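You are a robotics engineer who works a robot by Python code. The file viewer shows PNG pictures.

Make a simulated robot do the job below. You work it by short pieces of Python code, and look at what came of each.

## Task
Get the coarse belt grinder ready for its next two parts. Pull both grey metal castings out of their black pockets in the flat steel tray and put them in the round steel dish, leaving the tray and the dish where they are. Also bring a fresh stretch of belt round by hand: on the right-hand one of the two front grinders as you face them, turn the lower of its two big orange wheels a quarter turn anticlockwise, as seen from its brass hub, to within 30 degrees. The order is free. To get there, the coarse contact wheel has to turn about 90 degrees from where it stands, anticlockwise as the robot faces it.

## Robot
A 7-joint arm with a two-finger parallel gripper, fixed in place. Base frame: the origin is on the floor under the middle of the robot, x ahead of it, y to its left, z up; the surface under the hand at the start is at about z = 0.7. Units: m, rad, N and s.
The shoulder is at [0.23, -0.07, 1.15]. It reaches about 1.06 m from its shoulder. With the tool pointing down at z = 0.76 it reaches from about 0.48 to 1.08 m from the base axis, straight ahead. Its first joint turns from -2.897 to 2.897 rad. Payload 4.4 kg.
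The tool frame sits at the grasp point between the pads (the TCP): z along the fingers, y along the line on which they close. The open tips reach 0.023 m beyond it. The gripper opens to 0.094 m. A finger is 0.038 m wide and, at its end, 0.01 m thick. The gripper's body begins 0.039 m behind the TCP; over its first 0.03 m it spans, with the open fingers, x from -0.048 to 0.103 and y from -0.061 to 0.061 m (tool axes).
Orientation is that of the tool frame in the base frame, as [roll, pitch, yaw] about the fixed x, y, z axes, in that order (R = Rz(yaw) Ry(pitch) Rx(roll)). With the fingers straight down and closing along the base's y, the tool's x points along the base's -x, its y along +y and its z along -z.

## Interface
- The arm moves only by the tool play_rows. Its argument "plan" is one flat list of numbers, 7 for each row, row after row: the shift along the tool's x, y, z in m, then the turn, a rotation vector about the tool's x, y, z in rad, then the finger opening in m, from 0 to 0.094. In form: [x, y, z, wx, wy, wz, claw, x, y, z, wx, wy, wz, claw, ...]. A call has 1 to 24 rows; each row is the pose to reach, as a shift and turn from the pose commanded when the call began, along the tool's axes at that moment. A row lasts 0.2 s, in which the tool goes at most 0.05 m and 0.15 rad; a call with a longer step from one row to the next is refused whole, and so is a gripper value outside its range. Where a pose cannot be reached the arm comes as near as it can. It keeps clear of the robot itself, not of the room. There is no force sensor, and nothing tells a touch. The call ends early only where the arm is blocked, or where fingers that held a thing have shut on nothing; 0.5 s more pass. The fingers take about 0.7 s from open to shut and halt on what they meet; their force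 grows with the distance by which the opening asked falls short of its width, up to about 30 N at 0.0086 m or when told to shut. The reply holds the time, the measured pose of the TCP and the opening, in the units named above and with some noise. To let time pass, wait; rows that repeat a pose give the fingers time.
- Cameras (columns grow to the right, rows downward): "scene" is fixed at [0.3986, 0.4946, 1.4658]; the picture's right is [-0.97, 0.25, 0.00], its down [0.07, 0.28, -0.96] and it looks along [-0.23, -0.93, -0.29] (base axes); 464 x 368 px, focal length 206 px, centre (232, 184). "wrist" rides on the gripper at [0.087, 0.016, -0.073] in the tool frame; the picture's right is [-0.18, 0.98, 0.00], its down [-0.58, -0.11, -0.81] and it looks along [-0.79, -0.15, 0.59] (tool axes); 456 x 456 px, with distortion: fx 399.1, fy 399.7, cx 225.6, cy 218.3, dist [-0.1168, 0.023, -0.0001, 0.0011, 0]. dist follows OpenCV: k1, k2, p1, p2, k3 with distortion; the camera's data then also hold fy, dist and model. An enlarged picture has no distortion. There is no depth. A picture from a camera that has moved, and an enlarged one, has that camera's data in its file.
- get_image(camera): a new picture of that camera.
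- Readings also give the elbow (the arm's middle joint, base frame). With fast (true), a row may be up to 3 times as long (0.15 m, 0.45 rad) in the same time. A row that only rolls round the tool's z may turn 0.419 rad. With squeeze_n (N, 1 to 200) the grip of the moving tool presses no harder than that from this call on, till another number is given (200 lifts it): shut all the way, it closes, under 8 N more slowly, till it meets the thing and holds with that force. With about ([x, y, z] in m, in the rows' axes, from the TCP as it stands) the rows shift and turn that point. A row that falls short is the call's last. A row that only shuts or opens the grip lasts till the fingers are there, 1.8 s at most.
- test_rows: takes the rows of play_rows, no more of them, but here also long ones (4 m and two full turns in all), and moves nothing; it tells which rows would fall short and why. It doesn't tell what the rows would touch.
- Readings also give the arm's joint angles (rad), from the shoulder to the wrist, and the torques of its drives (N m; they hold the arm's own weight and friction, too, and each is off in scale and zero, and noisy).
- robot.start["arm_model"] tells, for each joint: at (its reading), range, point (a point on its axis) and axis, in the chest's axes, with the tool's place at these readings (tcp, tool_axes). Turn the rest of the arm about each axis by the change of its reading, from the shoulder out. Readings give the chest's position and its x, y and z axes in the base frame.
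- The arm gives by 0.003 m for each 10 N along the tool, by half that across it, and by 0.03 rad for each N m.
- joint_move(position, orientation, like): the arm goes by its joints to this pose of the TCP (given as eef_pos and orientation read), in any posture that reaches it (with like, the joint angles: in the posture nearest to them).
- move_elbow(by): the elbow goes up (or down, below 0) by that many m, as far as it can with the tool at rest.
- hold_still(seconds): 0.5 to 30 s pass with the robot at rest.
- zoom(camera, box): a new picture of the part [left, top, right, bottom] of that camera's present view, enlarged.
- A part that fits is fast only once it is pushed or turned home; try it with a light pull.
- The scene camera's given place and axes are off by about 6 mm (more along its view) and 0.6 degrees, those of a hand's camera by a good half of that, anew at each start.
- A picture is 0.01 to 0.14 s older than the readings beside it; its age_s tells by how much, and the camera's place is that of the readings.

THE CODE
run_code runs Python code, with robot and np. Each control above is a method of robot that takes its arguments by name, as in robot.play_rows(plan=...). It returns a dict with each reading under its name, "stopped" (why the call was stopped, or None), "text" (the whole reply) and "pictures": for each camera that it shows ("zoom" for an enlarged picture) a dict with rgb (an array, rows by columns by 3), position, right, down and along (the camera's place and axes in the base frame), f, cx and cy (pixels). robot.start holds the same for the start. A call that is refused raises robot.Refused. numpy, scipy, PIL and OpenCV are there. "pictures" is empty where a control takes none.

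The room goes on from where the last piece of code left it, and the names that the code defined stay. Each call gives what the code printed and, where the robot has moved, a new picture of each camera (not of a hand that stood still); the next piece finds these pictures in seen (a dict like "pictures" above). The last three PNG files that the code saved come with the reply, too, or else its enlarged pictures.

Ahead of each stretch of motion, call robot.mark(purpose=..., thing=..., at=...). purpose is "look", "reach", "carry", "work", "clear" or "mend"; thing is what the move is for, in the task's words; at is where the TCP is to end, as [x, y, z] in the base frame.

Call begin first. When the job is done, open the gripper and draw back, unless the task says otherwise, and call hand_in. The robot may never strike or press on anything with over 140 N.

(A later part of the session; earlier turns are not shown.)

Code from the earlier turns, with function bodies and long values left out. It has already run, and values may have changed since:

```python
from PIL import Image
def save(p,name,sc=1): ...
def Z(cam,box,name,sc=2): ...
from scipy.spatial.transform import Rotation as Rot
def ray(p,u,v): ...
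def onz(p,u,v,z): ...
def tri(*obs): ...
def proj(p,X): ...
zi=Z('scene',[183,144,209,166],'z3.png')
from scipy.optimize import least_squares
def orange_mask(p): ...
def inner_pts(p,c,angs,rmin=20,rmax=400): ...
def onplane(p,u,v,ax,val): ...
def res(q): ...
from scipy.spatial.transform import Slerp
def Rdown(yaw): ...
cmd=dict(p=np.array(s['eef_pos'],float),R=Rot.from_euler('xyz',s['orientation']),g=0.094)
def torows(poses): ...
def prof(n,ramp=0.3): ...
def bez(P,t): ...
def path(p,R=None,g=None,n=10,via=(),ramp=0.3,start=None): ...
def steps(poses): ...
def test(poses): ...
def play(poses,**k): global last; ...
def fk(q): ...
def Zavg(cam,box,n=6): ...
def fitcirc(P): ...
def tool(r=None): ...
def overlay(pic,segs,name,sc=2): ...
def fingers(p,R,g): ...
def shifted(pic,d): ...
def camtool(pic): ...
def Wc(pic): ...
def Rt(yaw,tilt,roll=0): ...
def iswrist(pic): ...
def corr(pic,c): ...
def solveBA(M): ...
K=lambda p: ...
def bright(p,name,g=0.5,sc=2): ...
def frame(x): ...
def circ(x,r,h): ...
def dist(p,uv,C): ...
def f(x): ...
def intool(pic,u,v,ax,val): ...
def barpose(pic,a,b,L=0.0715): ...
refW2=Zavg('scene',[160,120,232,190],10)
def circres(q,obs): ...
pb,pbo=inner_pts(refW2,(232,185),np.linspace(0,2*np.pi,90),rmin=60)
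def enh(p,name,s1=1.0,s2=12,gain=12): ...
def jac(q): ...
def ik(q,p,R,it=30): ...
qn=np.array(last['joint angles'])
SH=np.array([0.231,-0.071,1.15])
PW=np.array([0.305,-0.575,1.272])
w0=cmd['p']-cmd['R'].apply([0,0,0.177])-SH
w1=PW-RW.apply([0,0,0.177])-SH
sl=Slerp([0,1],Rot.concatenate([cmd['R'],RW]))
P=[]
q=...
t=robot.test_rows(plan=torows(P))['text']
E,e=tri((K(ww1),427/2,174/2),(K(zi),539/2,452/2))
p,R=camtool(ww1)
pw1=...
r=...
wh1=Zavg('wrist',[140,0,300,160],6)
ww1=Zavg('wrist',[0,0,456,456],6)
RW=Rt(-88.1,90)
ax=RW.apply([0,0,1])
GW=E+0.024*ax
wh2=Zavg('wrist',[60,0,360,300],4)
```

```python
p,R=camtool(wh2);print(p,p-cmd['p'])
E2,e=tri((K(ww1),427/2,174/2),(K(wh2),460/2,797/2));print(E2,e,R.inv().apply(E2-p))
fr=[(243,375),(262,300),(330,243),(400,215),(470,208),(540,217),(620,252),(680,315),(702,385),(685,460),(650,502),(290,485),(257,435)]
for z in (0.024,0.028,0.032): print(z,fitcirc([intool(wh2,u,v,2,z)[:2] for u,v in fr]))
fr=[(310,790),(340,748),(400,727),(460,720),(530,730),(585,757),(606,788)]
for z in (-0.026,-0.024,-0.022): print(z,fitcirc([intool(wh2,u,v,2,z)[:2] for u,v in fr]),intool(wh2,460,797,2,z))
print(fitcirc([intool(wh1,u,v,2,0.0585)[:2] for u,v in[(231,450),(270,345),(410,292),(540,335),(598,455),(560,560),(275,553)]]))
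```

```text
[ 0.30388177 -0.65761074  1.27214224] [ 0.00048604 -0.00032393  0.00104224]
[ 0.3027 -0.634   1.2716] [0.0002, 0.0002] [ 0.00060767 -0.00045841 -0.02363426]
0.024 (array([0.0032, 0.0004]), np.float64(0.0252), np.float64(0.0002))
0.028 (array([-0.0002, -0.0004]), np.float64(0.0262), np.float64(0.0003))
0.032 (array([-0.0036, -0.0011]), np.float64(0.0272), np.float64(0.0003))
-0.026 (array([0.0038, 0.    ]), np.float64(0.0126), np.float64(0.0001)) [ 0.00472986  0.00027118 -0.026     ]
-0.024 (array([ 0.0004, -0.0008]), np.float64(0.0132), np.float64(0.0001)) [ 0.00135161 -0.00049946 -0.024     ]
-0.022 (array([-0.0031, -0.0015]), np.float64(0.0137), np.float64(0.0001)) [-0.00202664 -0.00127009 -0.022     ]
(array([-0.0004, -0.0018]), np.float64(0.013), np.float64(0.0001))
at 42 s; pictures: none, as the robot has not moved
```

```python
robot.mark(purpose='work',thing='turn the lower orange wheel a quarter turn anticlockwise',at=list(GW))
play([(GW,RW,0.0)])
g0=Zavg('wrist',[110,0,330,220],6);f0=Zavg('wrist',[0,0,456,456],8);s0=Zavg('scene',[160,120,232,190],10)
if 0.028<last['opening']<0.042:
    play(path(GW,Rt(-88.1,90,-22),0.0,n=7,ramp=0.4))
    g1=Zavg('wrist',[110,0,330,220],6);f1=Zavg('wrist',[0,0,456,456],8);s1=Zavg('scene',[160,120,232,190],10)
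    bright(g0,'z1.png',0.6);bright(g1,'z2.png',0.6)
```

```text
time_s: 42.4
eef_pos: [0.3055, -0.657, 1.2734]
orientation: [-2.545, 1.565, 2.203]
opening: 0.0348
joint angles: [0.286, 0.883, -1.524, 2.313, -0.19, -0.998, 0.998]
joint torques: [-0.85, -20.11, -10.99, -8.27, 0.64, -0.58, 0.1]
elbow: [0.5651, -0.2134, 1.4462]
joints allow a turn about the tool's z of: [2.967, -5.411]
chest position: [0.2324, -0.0014, 1.1504]
chest axes: [[1.0, 0.0, -0.0011], [0.0, 1.0, 0.0007], [0.0011, -0.0007, 1.0]]
err [0.0021 0.0003 0.0023] [0.0047 0.0034 0.0024] stopped None
time_s: 44.2
eef_pos: [0.3063, -0.657, 1.2731]
orientation: [-1.571, 1.193, -3.108]
opening: 0.0348
joint angles: [0.284, 1.042, -1.614, 2.313, -0.234, -1.035, 0.82]
joint torques: [1.19, -21.95, -11.19, -5.13, 0.33, -0.29, -0.19]
elbow: [0.6043, -0.2257, 1.3891]
joints allow a turn about the tool's z of: [3.316, -5.061]
chest position: [0.2326, -0.0013, 1.1504]
chest axes: [[1.0, 0.0, -0.0013], [0.0, 1.0, 0.0007], [0.0013, -0.0007, 1.0]]
err [0.0029 0.0003 0.002 ] [ 0.0003 -0.0062  0.0006] stopped None
at 44 s; pictures: scene, wrist, z1.png, z2.png
```

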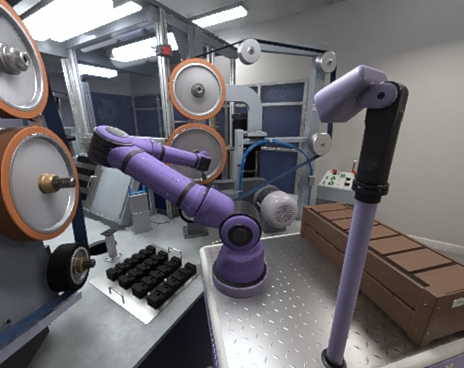

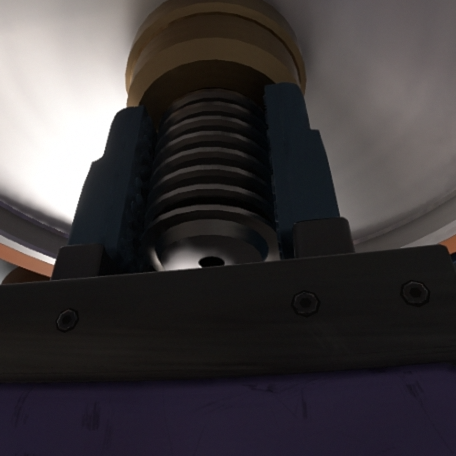

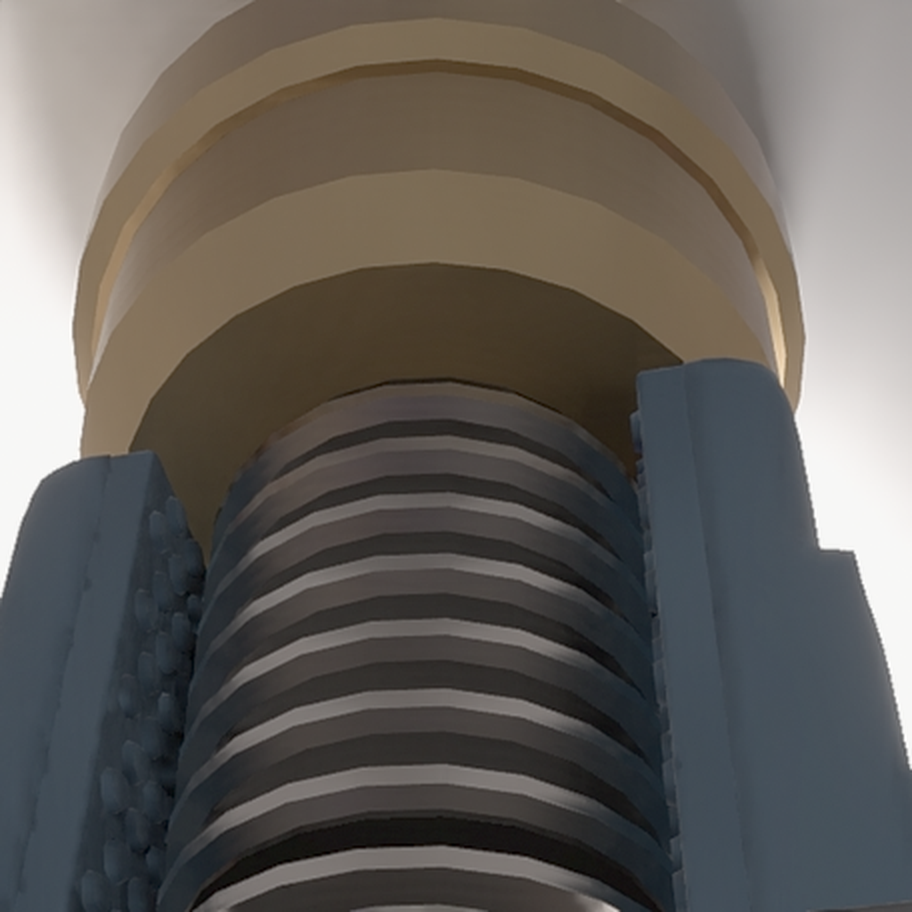

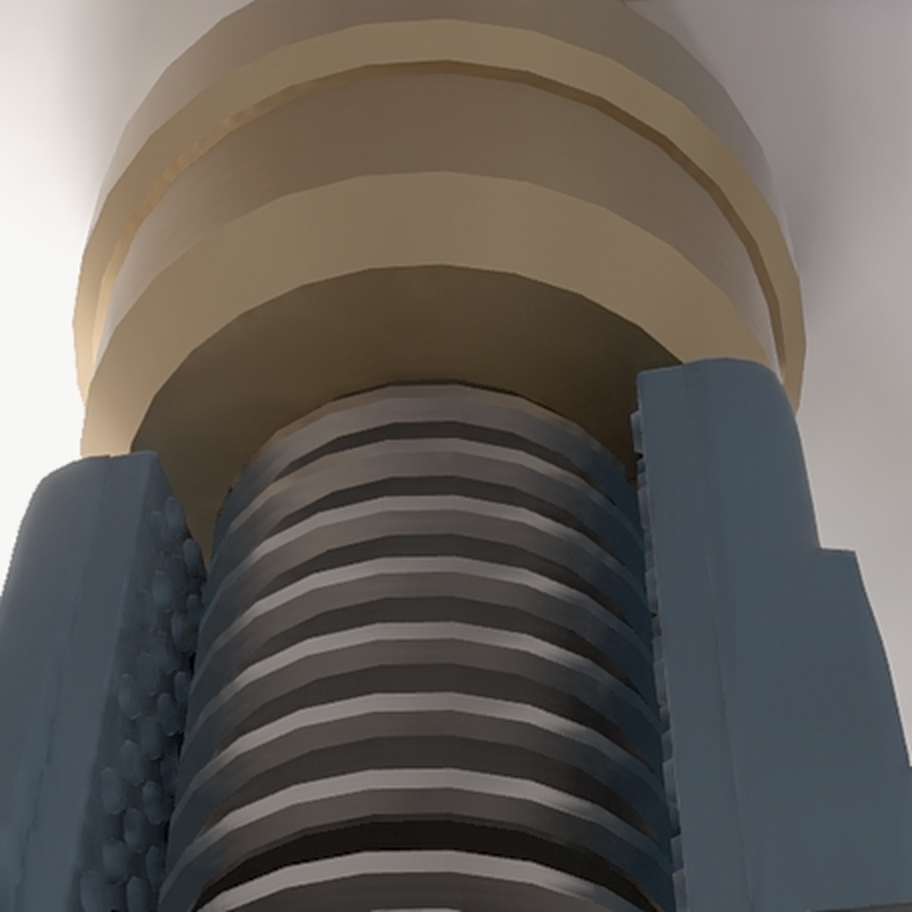

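```python
from scipy.ndimage import map_coordinates, gaussian_filter
def polar(pic,zt,rs,angs,c=(0,0)):
    p,R=camtool(pic);A,Rr=np.meshgrid(np.radians(angs),rs)
    X=p+R.apply(np.c_[c[0]+(Rr*np.cos(A)).ravel(),c[1]+(Rr*np.sin(A)).ravel(),np.full(A.size,zt)])
    uv=proj(K(pic),X);a=np.asarray(pic['rgb'],float).mean(2)
    return map_coordinates(a,[uv[:,1]-0.5,uv[:,0]-0.5],order=1,cval=np.nan).reshape(A.shape)
def facets(pic,show=False):
    angs=np.arange(-28,50,0.25);rs=np.arange(0.0235,0.029,0.00002)
    I=polar(pic,0.028,rs,angs);G=np.abs(np.gradient(gaussian_filter(I,(4,1)),axis=0))
    i=G.argmax(0);r=[]
    for j,ii in enumerate(i):
        sl_=slice(max(ii-12,0),ii+13);w=G[sl_,j]**2;r.append((rs[sl_]*w).sum()/w.sum())
    r=np.array(r);r=r-np.polyval(np.polyfit(angs,r,4),angs)
    sp={n:np.mean(r*np.exp(-1j*n*np.radians(angs))) for n in range(14,40)}
    n=max(sp,key=lambda k:abs(sp[k]));return n,round(abs(sp[n])*1e6),{m:round(float(-np.degrees(np.angle(sp[m]))/m),2) for m in(n,24)}
print(facets(wh2),facets(g0),facets(g1))
q=np.array(last['joint angles'])
for a in range(-22,-95,-12):
    q,e=ik(q,GW,Rt(-88.1,90,a));print(a,q.round(2),fk(q)[2][3].round(3))
def swivel(q,dz):
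    q=np.array(q);p,R,pts=fk(q);z1_=pts[3][2]+dz
    for _ in range(400):
        n=np.linalg.svd(jac(q))[2][-1]
        if fk(q+0.01*n)[2][3][2]<fk(q)[2][3][2]: n=-n
        q,_=ik(q+0.01*n,p,Rot.from_matrix(R))
        if fk(q)[2][3][2]>=z1_: break
    return q
for dz in(0.12,0.16):
    q=swivel(last['joint angles'],dz);print(dz)
    for a in range(-22,-95,-6):
        q,e=ik(q,GW,Rt(-88.1,90,a))
        if a in(-22,-58,-94): print(a,q.round(2),fk(q)[2][3].round(3))
angs=np.arange(30,330,0.33);rs=np.arange(0.04,0.14,0.0004)
def tex(pic):
    I=polar(pic,0.065,rs,angs);m=np.isfinite(I);I=np.nan_to_num(I)
    return np.where(m,gaussian_filter(I,1.5)-gaussian_filter(I,(1.5,14)),0)
Image.fromarray(np.clip(128+50*np.vstack([tex(f0),tex(f1)]),0,255).astype(np.uint8)).save('z1.png')
```

```text
(33, 36, {33: -1.34, 24: -1.61}) (32, 25, {32: -0.74, 24: 2.55}) (32, 24, {32: 0.54, 24: 4.94})
-22 [ 0.29  1.05 -1.61  2.31 -0.23 -1.04  0.82] [ 0.605 -0.224  1.383]
-34 [ 0.29  1.14 -1.66  2.31 -0.25 -1.06  0.72] [ 0.621 -0.231  1.349]
-46 [ 0.3   1.22 -1.71  2.31 -0.27 -1.08  0.61] [ 0.634 -0.24   1.314]
-58 [ 0.32  1.31 -1.75  2.31 -0.29 -1.11  0.51] [ 0.643 -0.249  1.277]
-70 [ 0.34  1.4  -1.8   2.31 -0.31 -1.14  0.4 ] [ 0.648 -0.26   1.24 ]
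-82 [ 0.36  1.48 -1.85  2.31 -0.32 -1.17  0.29] [ 0.65  -0.27   1.202]
-94 [ 0.38  1.56 -1.9   2.31 -0.32 -1.2   0.18] [ 0.647 -0.282  1.166]
0.12
-22 [ 0.32  0.69 -1.37  2.31 -0.1  -0.97  0.35] [ 0.503 -0.205  1.505]
-58 [ 0.29  0.93 -1.54  2.31 -0.19 -1.01  0.04] [ 0.577 -0.215  1.428]
-94 [ 0.3   1.19 -1.69  2.31 -0.27 -1.07 -0.27] [ 0.629 -0.236  1.328]
0.16
-22 [ 0.4   0.53 -1.21  2.31 -0.03 -0.96  0.12] [ 0.441 -0.203  1.545]
-58 [ 0.31  0.73 -1.41  2.31 -0.12 -0.97 -0.23] [ 0.516 -0.206  1.493]
-94 [ 0.28  0.97 -1.57  2.31 -0.21 -1.02 -0.54] [ 0.588 -0.218  1.412]
at 44 s; pictures: z1.png
```

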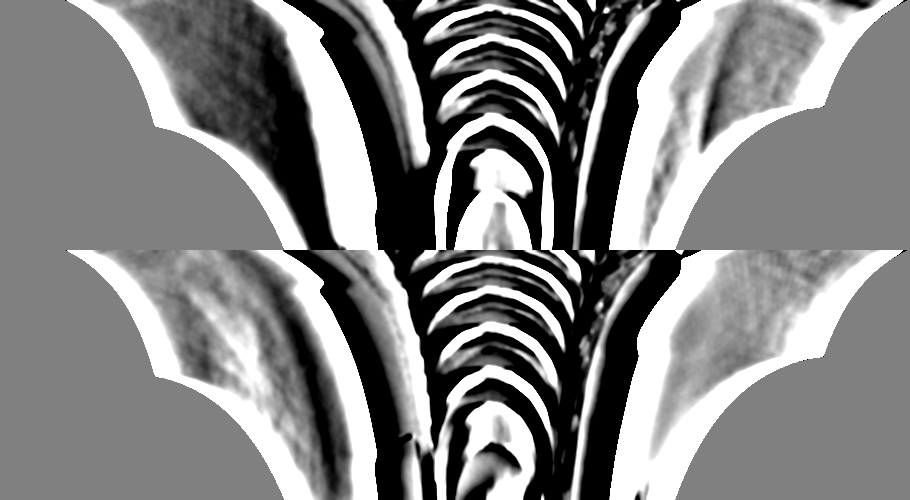

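```python
def cyl(pic,r,zs,angs):
    p,R=camtool(pic);A,Zz=np.meshgrid(np.radians(angs),zs)
    X=p+R.apply(np.c_[r*np.cos(A).ravel(),r*np.sin(A).ravel(),Zz.ravel()])
    uv=proj(K(pic),X);a=np.asarray(pic['rgb'],float).mean(2)
    return map_coordinates(a,[uv[:,1]-0.5,uv[:,0]-0.5],order=3,mode='nearest').reshape(A.shape)
def tfac(pic):
    angs=np.arange(-22,38,0.25);zs=np.arange(-0.012,0.02,0.00002)
    I=np.log(cyl(pic,0.0178,zs,angs)+5);G=np.gradient(gaussian_filter(I,(5,1.5)),axis=0)
    from scipy.signal import find_peaks
    mid=len(angs)//2;out=[]
    for sg in(1,-1):
        for i0 in find_peaks(sg*G[:,mid],height=0.5*(sg*G[:,mid]).max(),distance=100)[0]:
            if i0<60 or i0>len(zs)-60: continue
            tr=np.zeros(len(angs))
            for rng in(range(mid,len(angs)),range(mid,-1,-1)):
                i=i0
                for j in rng:
                    lo=max(i-6,0);i=lo+np.argmax(sg*G[lo:i+7,j]);tr[j]=zs[i]
            out.append(tr-np.polyval(np.polyfit(angs,tr,3),angs))
    r=np.median(out,0);sp={n:np.mean(r*np.exp(-1j*n*np.radians(angs))) for n in range(14,40)}
    n=max(sp,key=lambda k:abs(sp[k]));return len(out),n,round(abs(sp[n])*1e6),{m:round(float(-np.degrees(np.angle(sp[m]))/m),2) for m in(n,24)}
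print(tfac(g0),tfac(g1))
```

```text
(12, 23, 30, {23: -1.75, 24: -1.34}) (12, 23, 33, {23: -0.34, 24: -0.01})
at 44 s; pictures: none, as the robot has not moved
```

```python
robot.mark(purpose='work',thing='turn the lower orange wheel, elbow kept clear of the left grinder',at=list(GW))
last=robot.move_elbow(by=0.15);print(last['text'])
g2=Zavg('wrist',[110,0,330,220],6);print(facets(g2),tfac(g2));bright(g2,'z1.png',0.6)
q=np.array(last['joint angles'])
for a in range(-22,-95,-6):
    q,e=ik(q,GW,Rt(-88.1,90,a))
print(fk(q)[2][3])
```

```text
time_s: 45.8
eef_pos: [0.3063, -0.6571, 1.2731]
orientation: [-1.571, 1.177, -3.105]
opening: 0.0348
joint angles: [0.368, 0.572, -1.272, 2.313, -0.052, -0.958, 0.182]
joint torques: [0.14, -15.27, -6.98, -7.44, 0.16, -0.12, 0.32]
elbow: [0.4619, -0.1995, 1.5378]
chest position: [0.2322, -0.0012, 1.1505]
chest axes: [[1.0, 0.0001, -0.0009], [-0.0001, 1.0, 0.0007], [0.0009, -0.0007, 1.0]]
(32, 25, {32: 1.32, 24: 5.95}) (11, 23, 34, {23: 0.38, 24: 0.67})
[ 0.60324269 -0.22334386  1.38621513]
at 46 s; pictures: scene, wrist, z1.png
```

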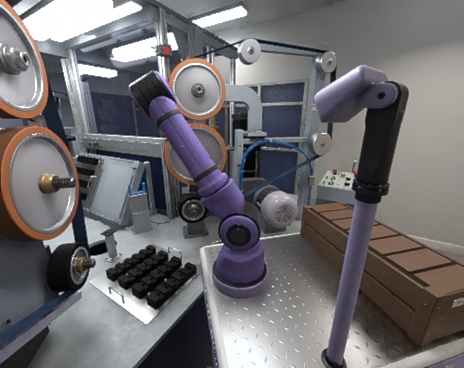

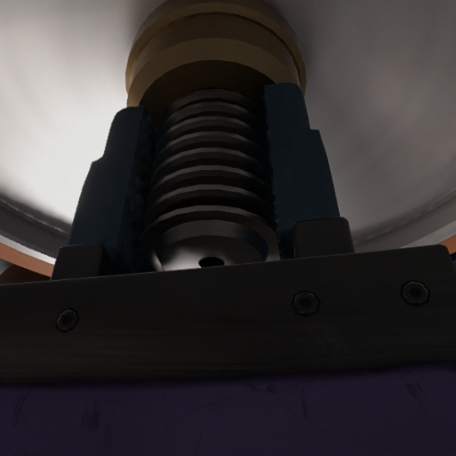

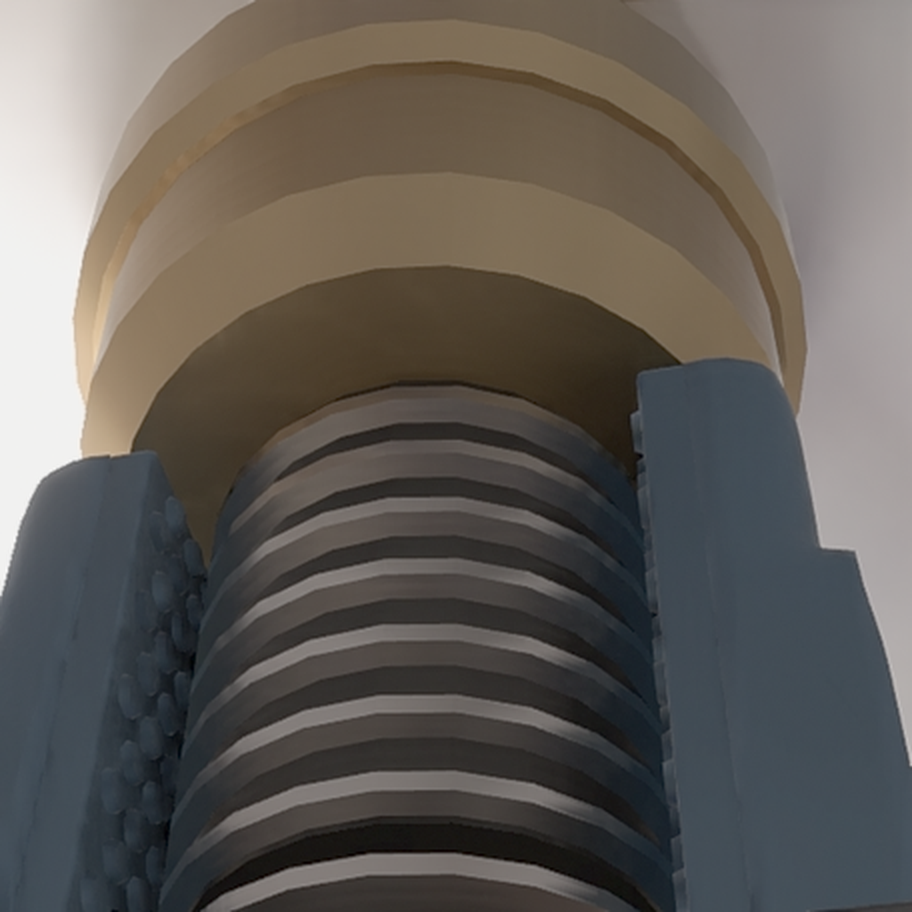

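```python
robot.mark(purpose='work',thing='turn the lower orange wheel a quarter turn anticlockwise',at=list(GW))
play(path(GW,Rt(-88.1,90,-95),0.0,n=16,ramp=0.35))
g3=Zavg('wrist',[110,0,330,220],6);f3=Zavg('wrist',[0,0,456,456],8);print(facets(g3),tfac(g3));bright(g3,'z1.png',0.6)
print('hand turned',np.degrees((camtool(g3)[1]*camtool(g0)[1].inv()).as_rotvec()))
```

```text
time_s: 49.1
eef_pos: [0.307, -0.6579, 1.2717]
orientation: [-1.571, -0.084, -3.105]
opening: 0.0346
joint angles: [0.284, 1.04, -1.607, 2.314, -0.229, -1.04, -0.463]
joint torques: [2.71, -23.46, -16.69, -6.48, 1.39, 0.22, -0.29]
elbow: [0.6053, -0.2264, 1.3875]
joints allow a turn about the tool's z of: [4.712, -3.665]
chest position: [0.2328, -0.0016, 1.1504]
chest axes: [[1.0, 0.0001, -0.0015], [0.0, 1.0, 0.001], [0.0015, -0.001, 1.0]]
err [ 0.0036 -0.0006  0.0006] [ 0.0003 -0.0033  0.0034] stopped None
(30, 36, {30: -4.53, 24: 4.11}) (9, 25, 30, {25: 5.84, 24: 5.79})
hand turned [-3.6082617  94.6667459   0.12168699]
at 49 s; pictures: scene, wrist, z1.png
```

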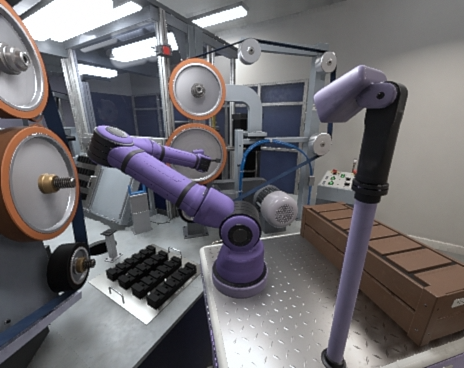

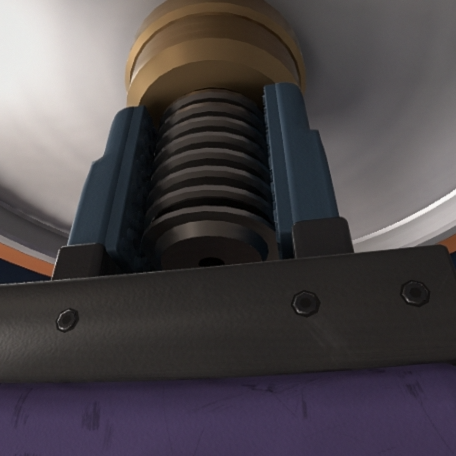

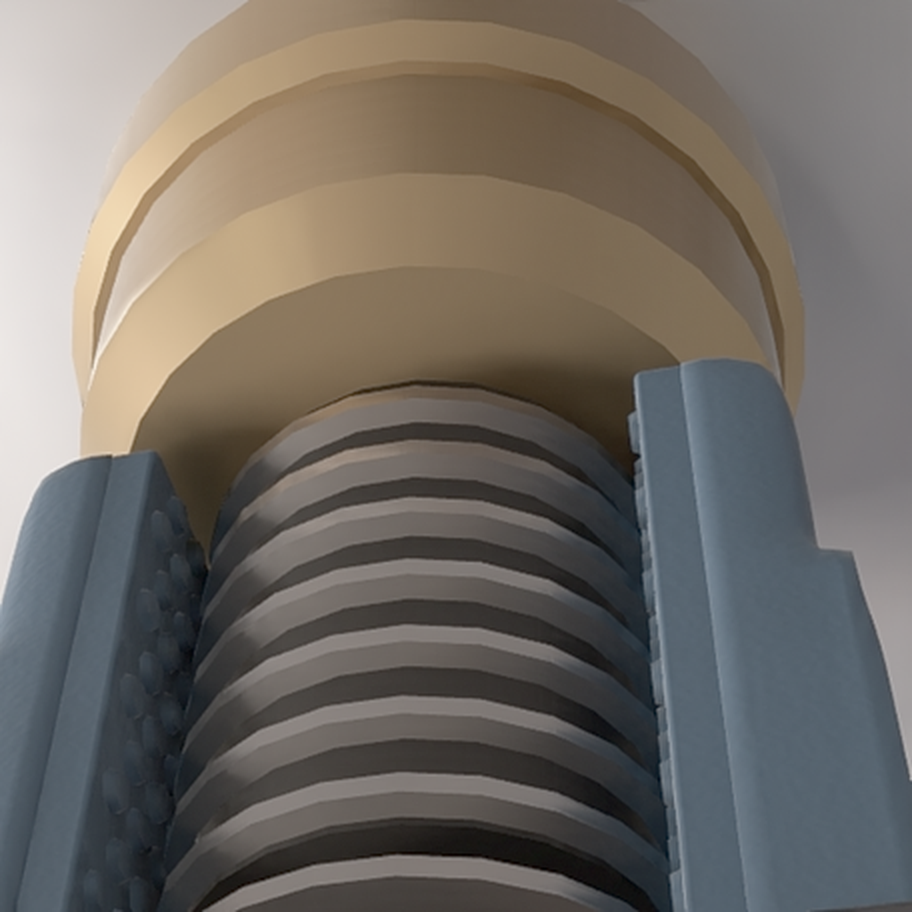

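```python
R3=cmd['R'];END=np.array([0.31,-0.50,1.33]);P=[]
for t in prof(13):
    t=min(t,1);u=np.clip((t-0.3)/0.7,0,1)
    P.append((bez([GW,GW-0.08*ax,GW-0.11*ax,END],t),Rt(-88.1,90-30*(1-(1-u)**1.3),-95),0.07+0.024*min(1,3*t)))
P=[(GW,R3,0.07)]+P
q=np.array(last['joint angles']);el=[]
for p,R,g in P:
    q,e=ik(q,p,R);el.append(fk(q)[2][3]);print(p.round(3),q[3].round(2),el[-1].round(3),round(e,4))
t=robot.test_rows(plan=torows(P))['text'];print(steps(P),t)
if 'every row is in reach' in t and np.max(np.array(el)[:,0])<0.625:
    robot.mark(purpose='clear',thing='lower orange wheel',at=list(END))
    play(P)
    s3=Zavg('scene',[160,120,232,190],14);save(s3,'z1.png',2)
```

```text
[ 0.303 -0.657  1.271] 2.31 [ 0.604 -0.223  1.386] 0.0
[ 0.303 -0.654  1.271] 2.32 [ 0.604 -0.221  1.386] 0.0
[ 0.303 -0.644  1.271] 2.35 [ 0.606 -0.214  1.388] 0.0
[ 0.302 -0.629  1.271] 2.38 [ 0.608 -0.204  1.391] 0.0
[ 0.302 -0.61   1.272] 2.43 [ 0.61  -0.19   1.395] 0.0
[ 0.302 -0.591  1.273] 2.47 [ 0.607 -0.171  1.407] 0.0
[ 0.302 -0.574  1.276] 2.48 [ 0.593 -0.142  1.435] 0.0
[ 0.302 -0.559  1.281] 2.48 [ 0.575 -0.112  1.463] 0.0
[ 0.303 -0.544  1.288] 2.48 [ 0.552 -0.081  1.489] 0.0
[ 0.305 -0.53   1.298] 2.46 [ 0.524 -0.049  1.513] 0.0
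[ 0.307 -0.517  1.31 ] 2.44 [ 0.494 -0.02   1.532] 0.0
[ 0.308 -0.508  1.321] 2.43 [4.740e-01 1.000e-03 1.542e+00] 0.0
[ 0.31  -0.502  1.328] 2.42 [0.466 0.012 1.545] 0.0
[ 0.31 -0.5   1.33] 2.42 [0.466 0.015 1.544] 0.0
(np.float64(0.019093155386970987), 0.10246984536034882) every row is in reach
time_s: 52.6
eef_pos: [0.3099, -0.5007, 1.3314]
orientation: [-2.095, -0.074, -3.062]
opening: 0.0937
joint angles: [-0.447, 0.642, -2.201, 2.417, -1.429, -0.513, 0.077]
joint torques: [-0.75, -8.07, -7.46, -11.11, 0.46, 0.24, 0.19]
elbow: [0.4802, 0.0118, 1.5363]
joints allow a turn about the tool's z of: [3.665, -3.142]
chest position: [0.2323, -0.001, 1.1505]
chest axes: [[1.0, 0.0, -0.0011], [0.0, 1.0, 0.0005], [0.0011, -0.0005, 1.0]]
err [-0.0001 -0.0007  0.0014] [-0.0009 -0.0016  0.0028] stopped None
at 53 s; pictures: scene, wrist, z1.png
```

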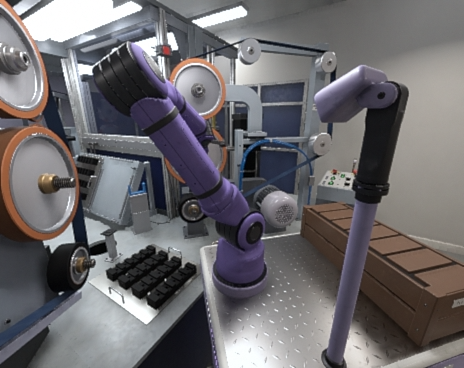

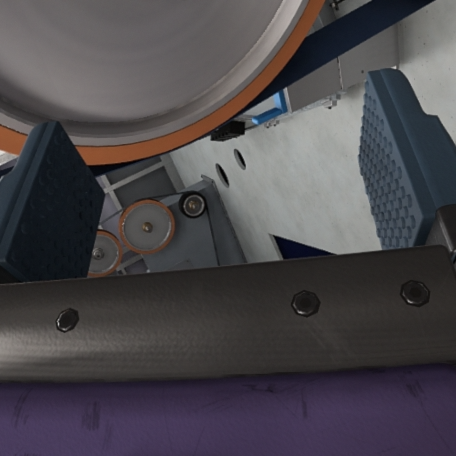

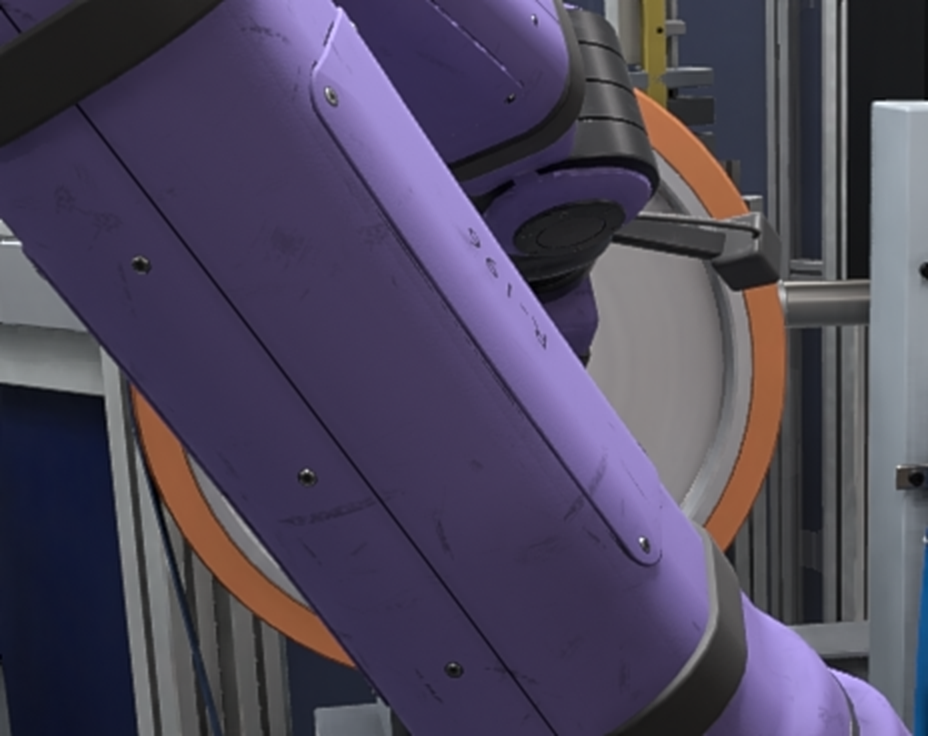

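```python
f4=Zavg('wrist',[0,0,456,456],12)
cB=np.array([0.3048,-0.6995,1.2713]);e1=np.cross(ax,[0,0,1.]);e2=np.array([0,0,1.])  # e1 = right as seen from the hub
print(e1)
ANG=np.arange(0,360,0.5)
def wpolar(pic,depth,rs,ch=None):
    A,Rr=np.meshgrid(np.radians(ANG),rs)
    X=cB+depth*ax+np.outer((Rr*np.cos(A)).ravel(),e1)+np.outer((Rr*np.sin(A)).ravel(),e2)
    k=K(pic);uv=proj(k,X);uv[(X-k['position'])@k['along']<0.02]=-99
    return np.stack([map_coordinates(np.asarray(pic['rgb'],float)[...,c],[uv[:,1]-0.5,uv[:,0]-0.5],order=1,cval=0).reshape(A.shape) for c in range(3)],-1)
from scipy.ndimage import binary_erosion
def ring(pic):
    I=wpolar(pic,0,np.arange(0.162,0.174,0.001));m=((I[...,0]>1.25*I[...,1])&(I[...,0]>1.5*I[...,2])&(I[...,0]>60)).all(0)
    m=binary_erosion(m,iterations=5,border_value=1);v=np.log(I[...,0]+1)
    M_=np.tile(m,(len(v),1)).astype(float)
    sm=lambda s:gaussian_filter(v*M_,s,mode=('nearest','wrap'))/np.maximum(gaussian_filter(M_,s,mode=('nearest','wrap')),1e-6)
    return (sm((1,1.5))-sm((1,9)))*M_,M_
def xc(a,b):
    out=[]
    for sft in range(720):
        A=np.roll(a[0],sft,1);m=np.roll(a[1],sft,1)*b[1]
        n=m.sum()/len(m)
        out.append(0 if n<40 else (A*b[0]*m).sum()/np.sqrt((A*A*m).sum()*(b[0]**2*m).sum())*np.sqrt(n/100))
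    out=np.array(out);from scipy.signal import find_peaks
    i=find_peaks(np.r_[out[-1],out,out[0]])[0]-1;i=i[np.argsort(-out[i])][:5];return [(ANG[j].item(),round(out[j].item(),2)) for j in i]
r0=ring(refW2)
for n,pc in dict(s0=s0,s1=s1,s3=s3,f4=f4,ww1=ww1).items(): print(n,xc(r0,ring(pc)))
print('ww1->f4',xc(ring(ww1),ring(f4)))
im=np.vstack([np.repeat(ring(pc)[0],5,0) for pc in(refW2,s0,s1,s3,ww1,f4)])
Image.fromarray(np.clip(128+12000*im,0,255).astype(np.uint8)).resize((1440,420)).save('z1.png')
zt=Z('scene',[70,210,210,330],'z2.png');sd9=Z('scene',[200,230,232,255],'z3.png')
```

```text
[-0.99945022 -0.03315518  0.        ]
s0 [(0.0, 1.19), (34.0, 1.01), (176.5, 0.39), (317.0, 0.38), (218.5, 0.37)]
s1 [(11.0, 1.25), (65.5, 0.45), (239.0, 0.33), (334.5, 0.32), (342.5, 0.31)]
s3 [(88.0, 0.72), (132.5, 0.66), (205.5, 0.66), (183.0, 0.56), (359.5, 0.53)]
f4 [(88.5, 0.74), (134.5, 0.69), (285.0, 0.67), (43.5, 0.67), (238.0, 0.54)]
ww1 [(293.5, 0.49), (340.5, 0.36), (2.0, 0.33), (317.5, 0.31), (152.5, 0.29)]
ww1->f4 [(64.0, 0.43), (106.5, 0.36), (155.5, 0.27), (131.5, 0.21), (151.5, 0.12)]
at 53 s; pictures: z1.png, z2.png, z3.png
```

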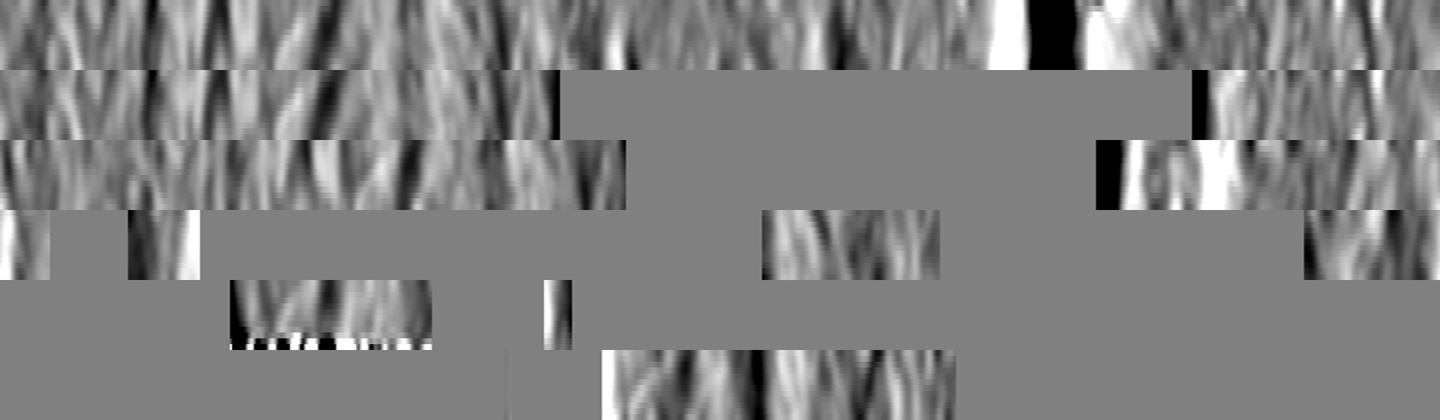

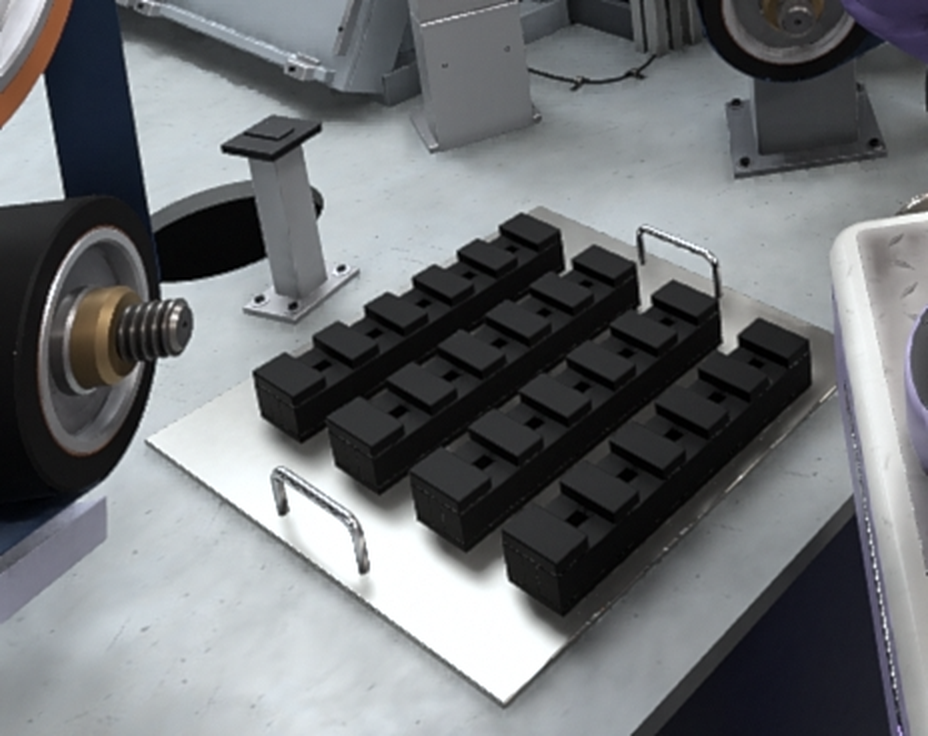

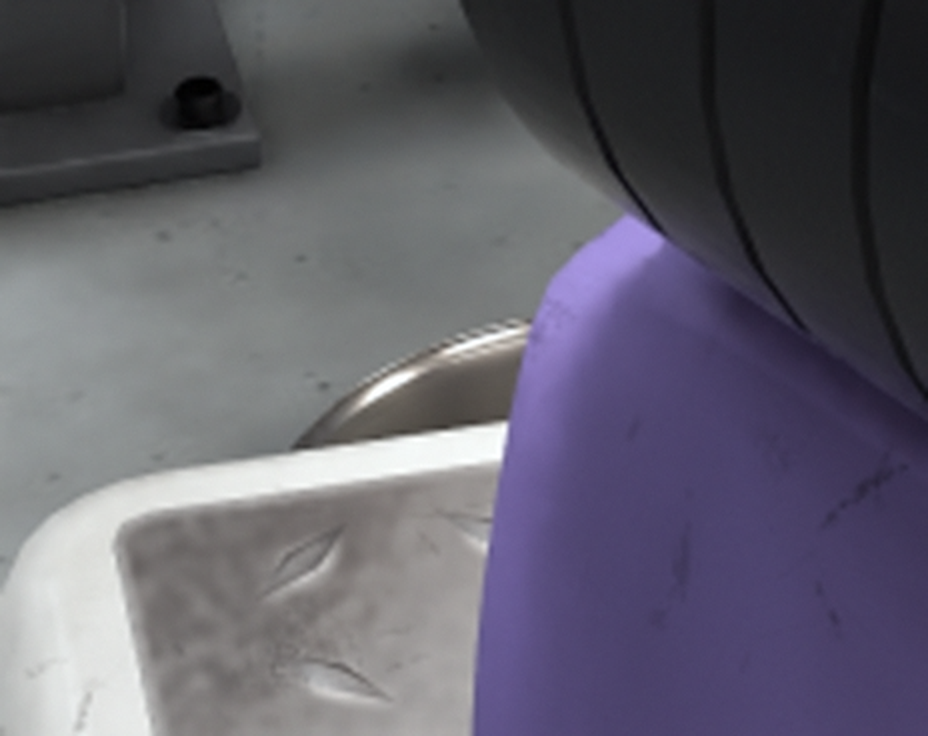

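Request:
hand_in()

```text
Handed in.
```

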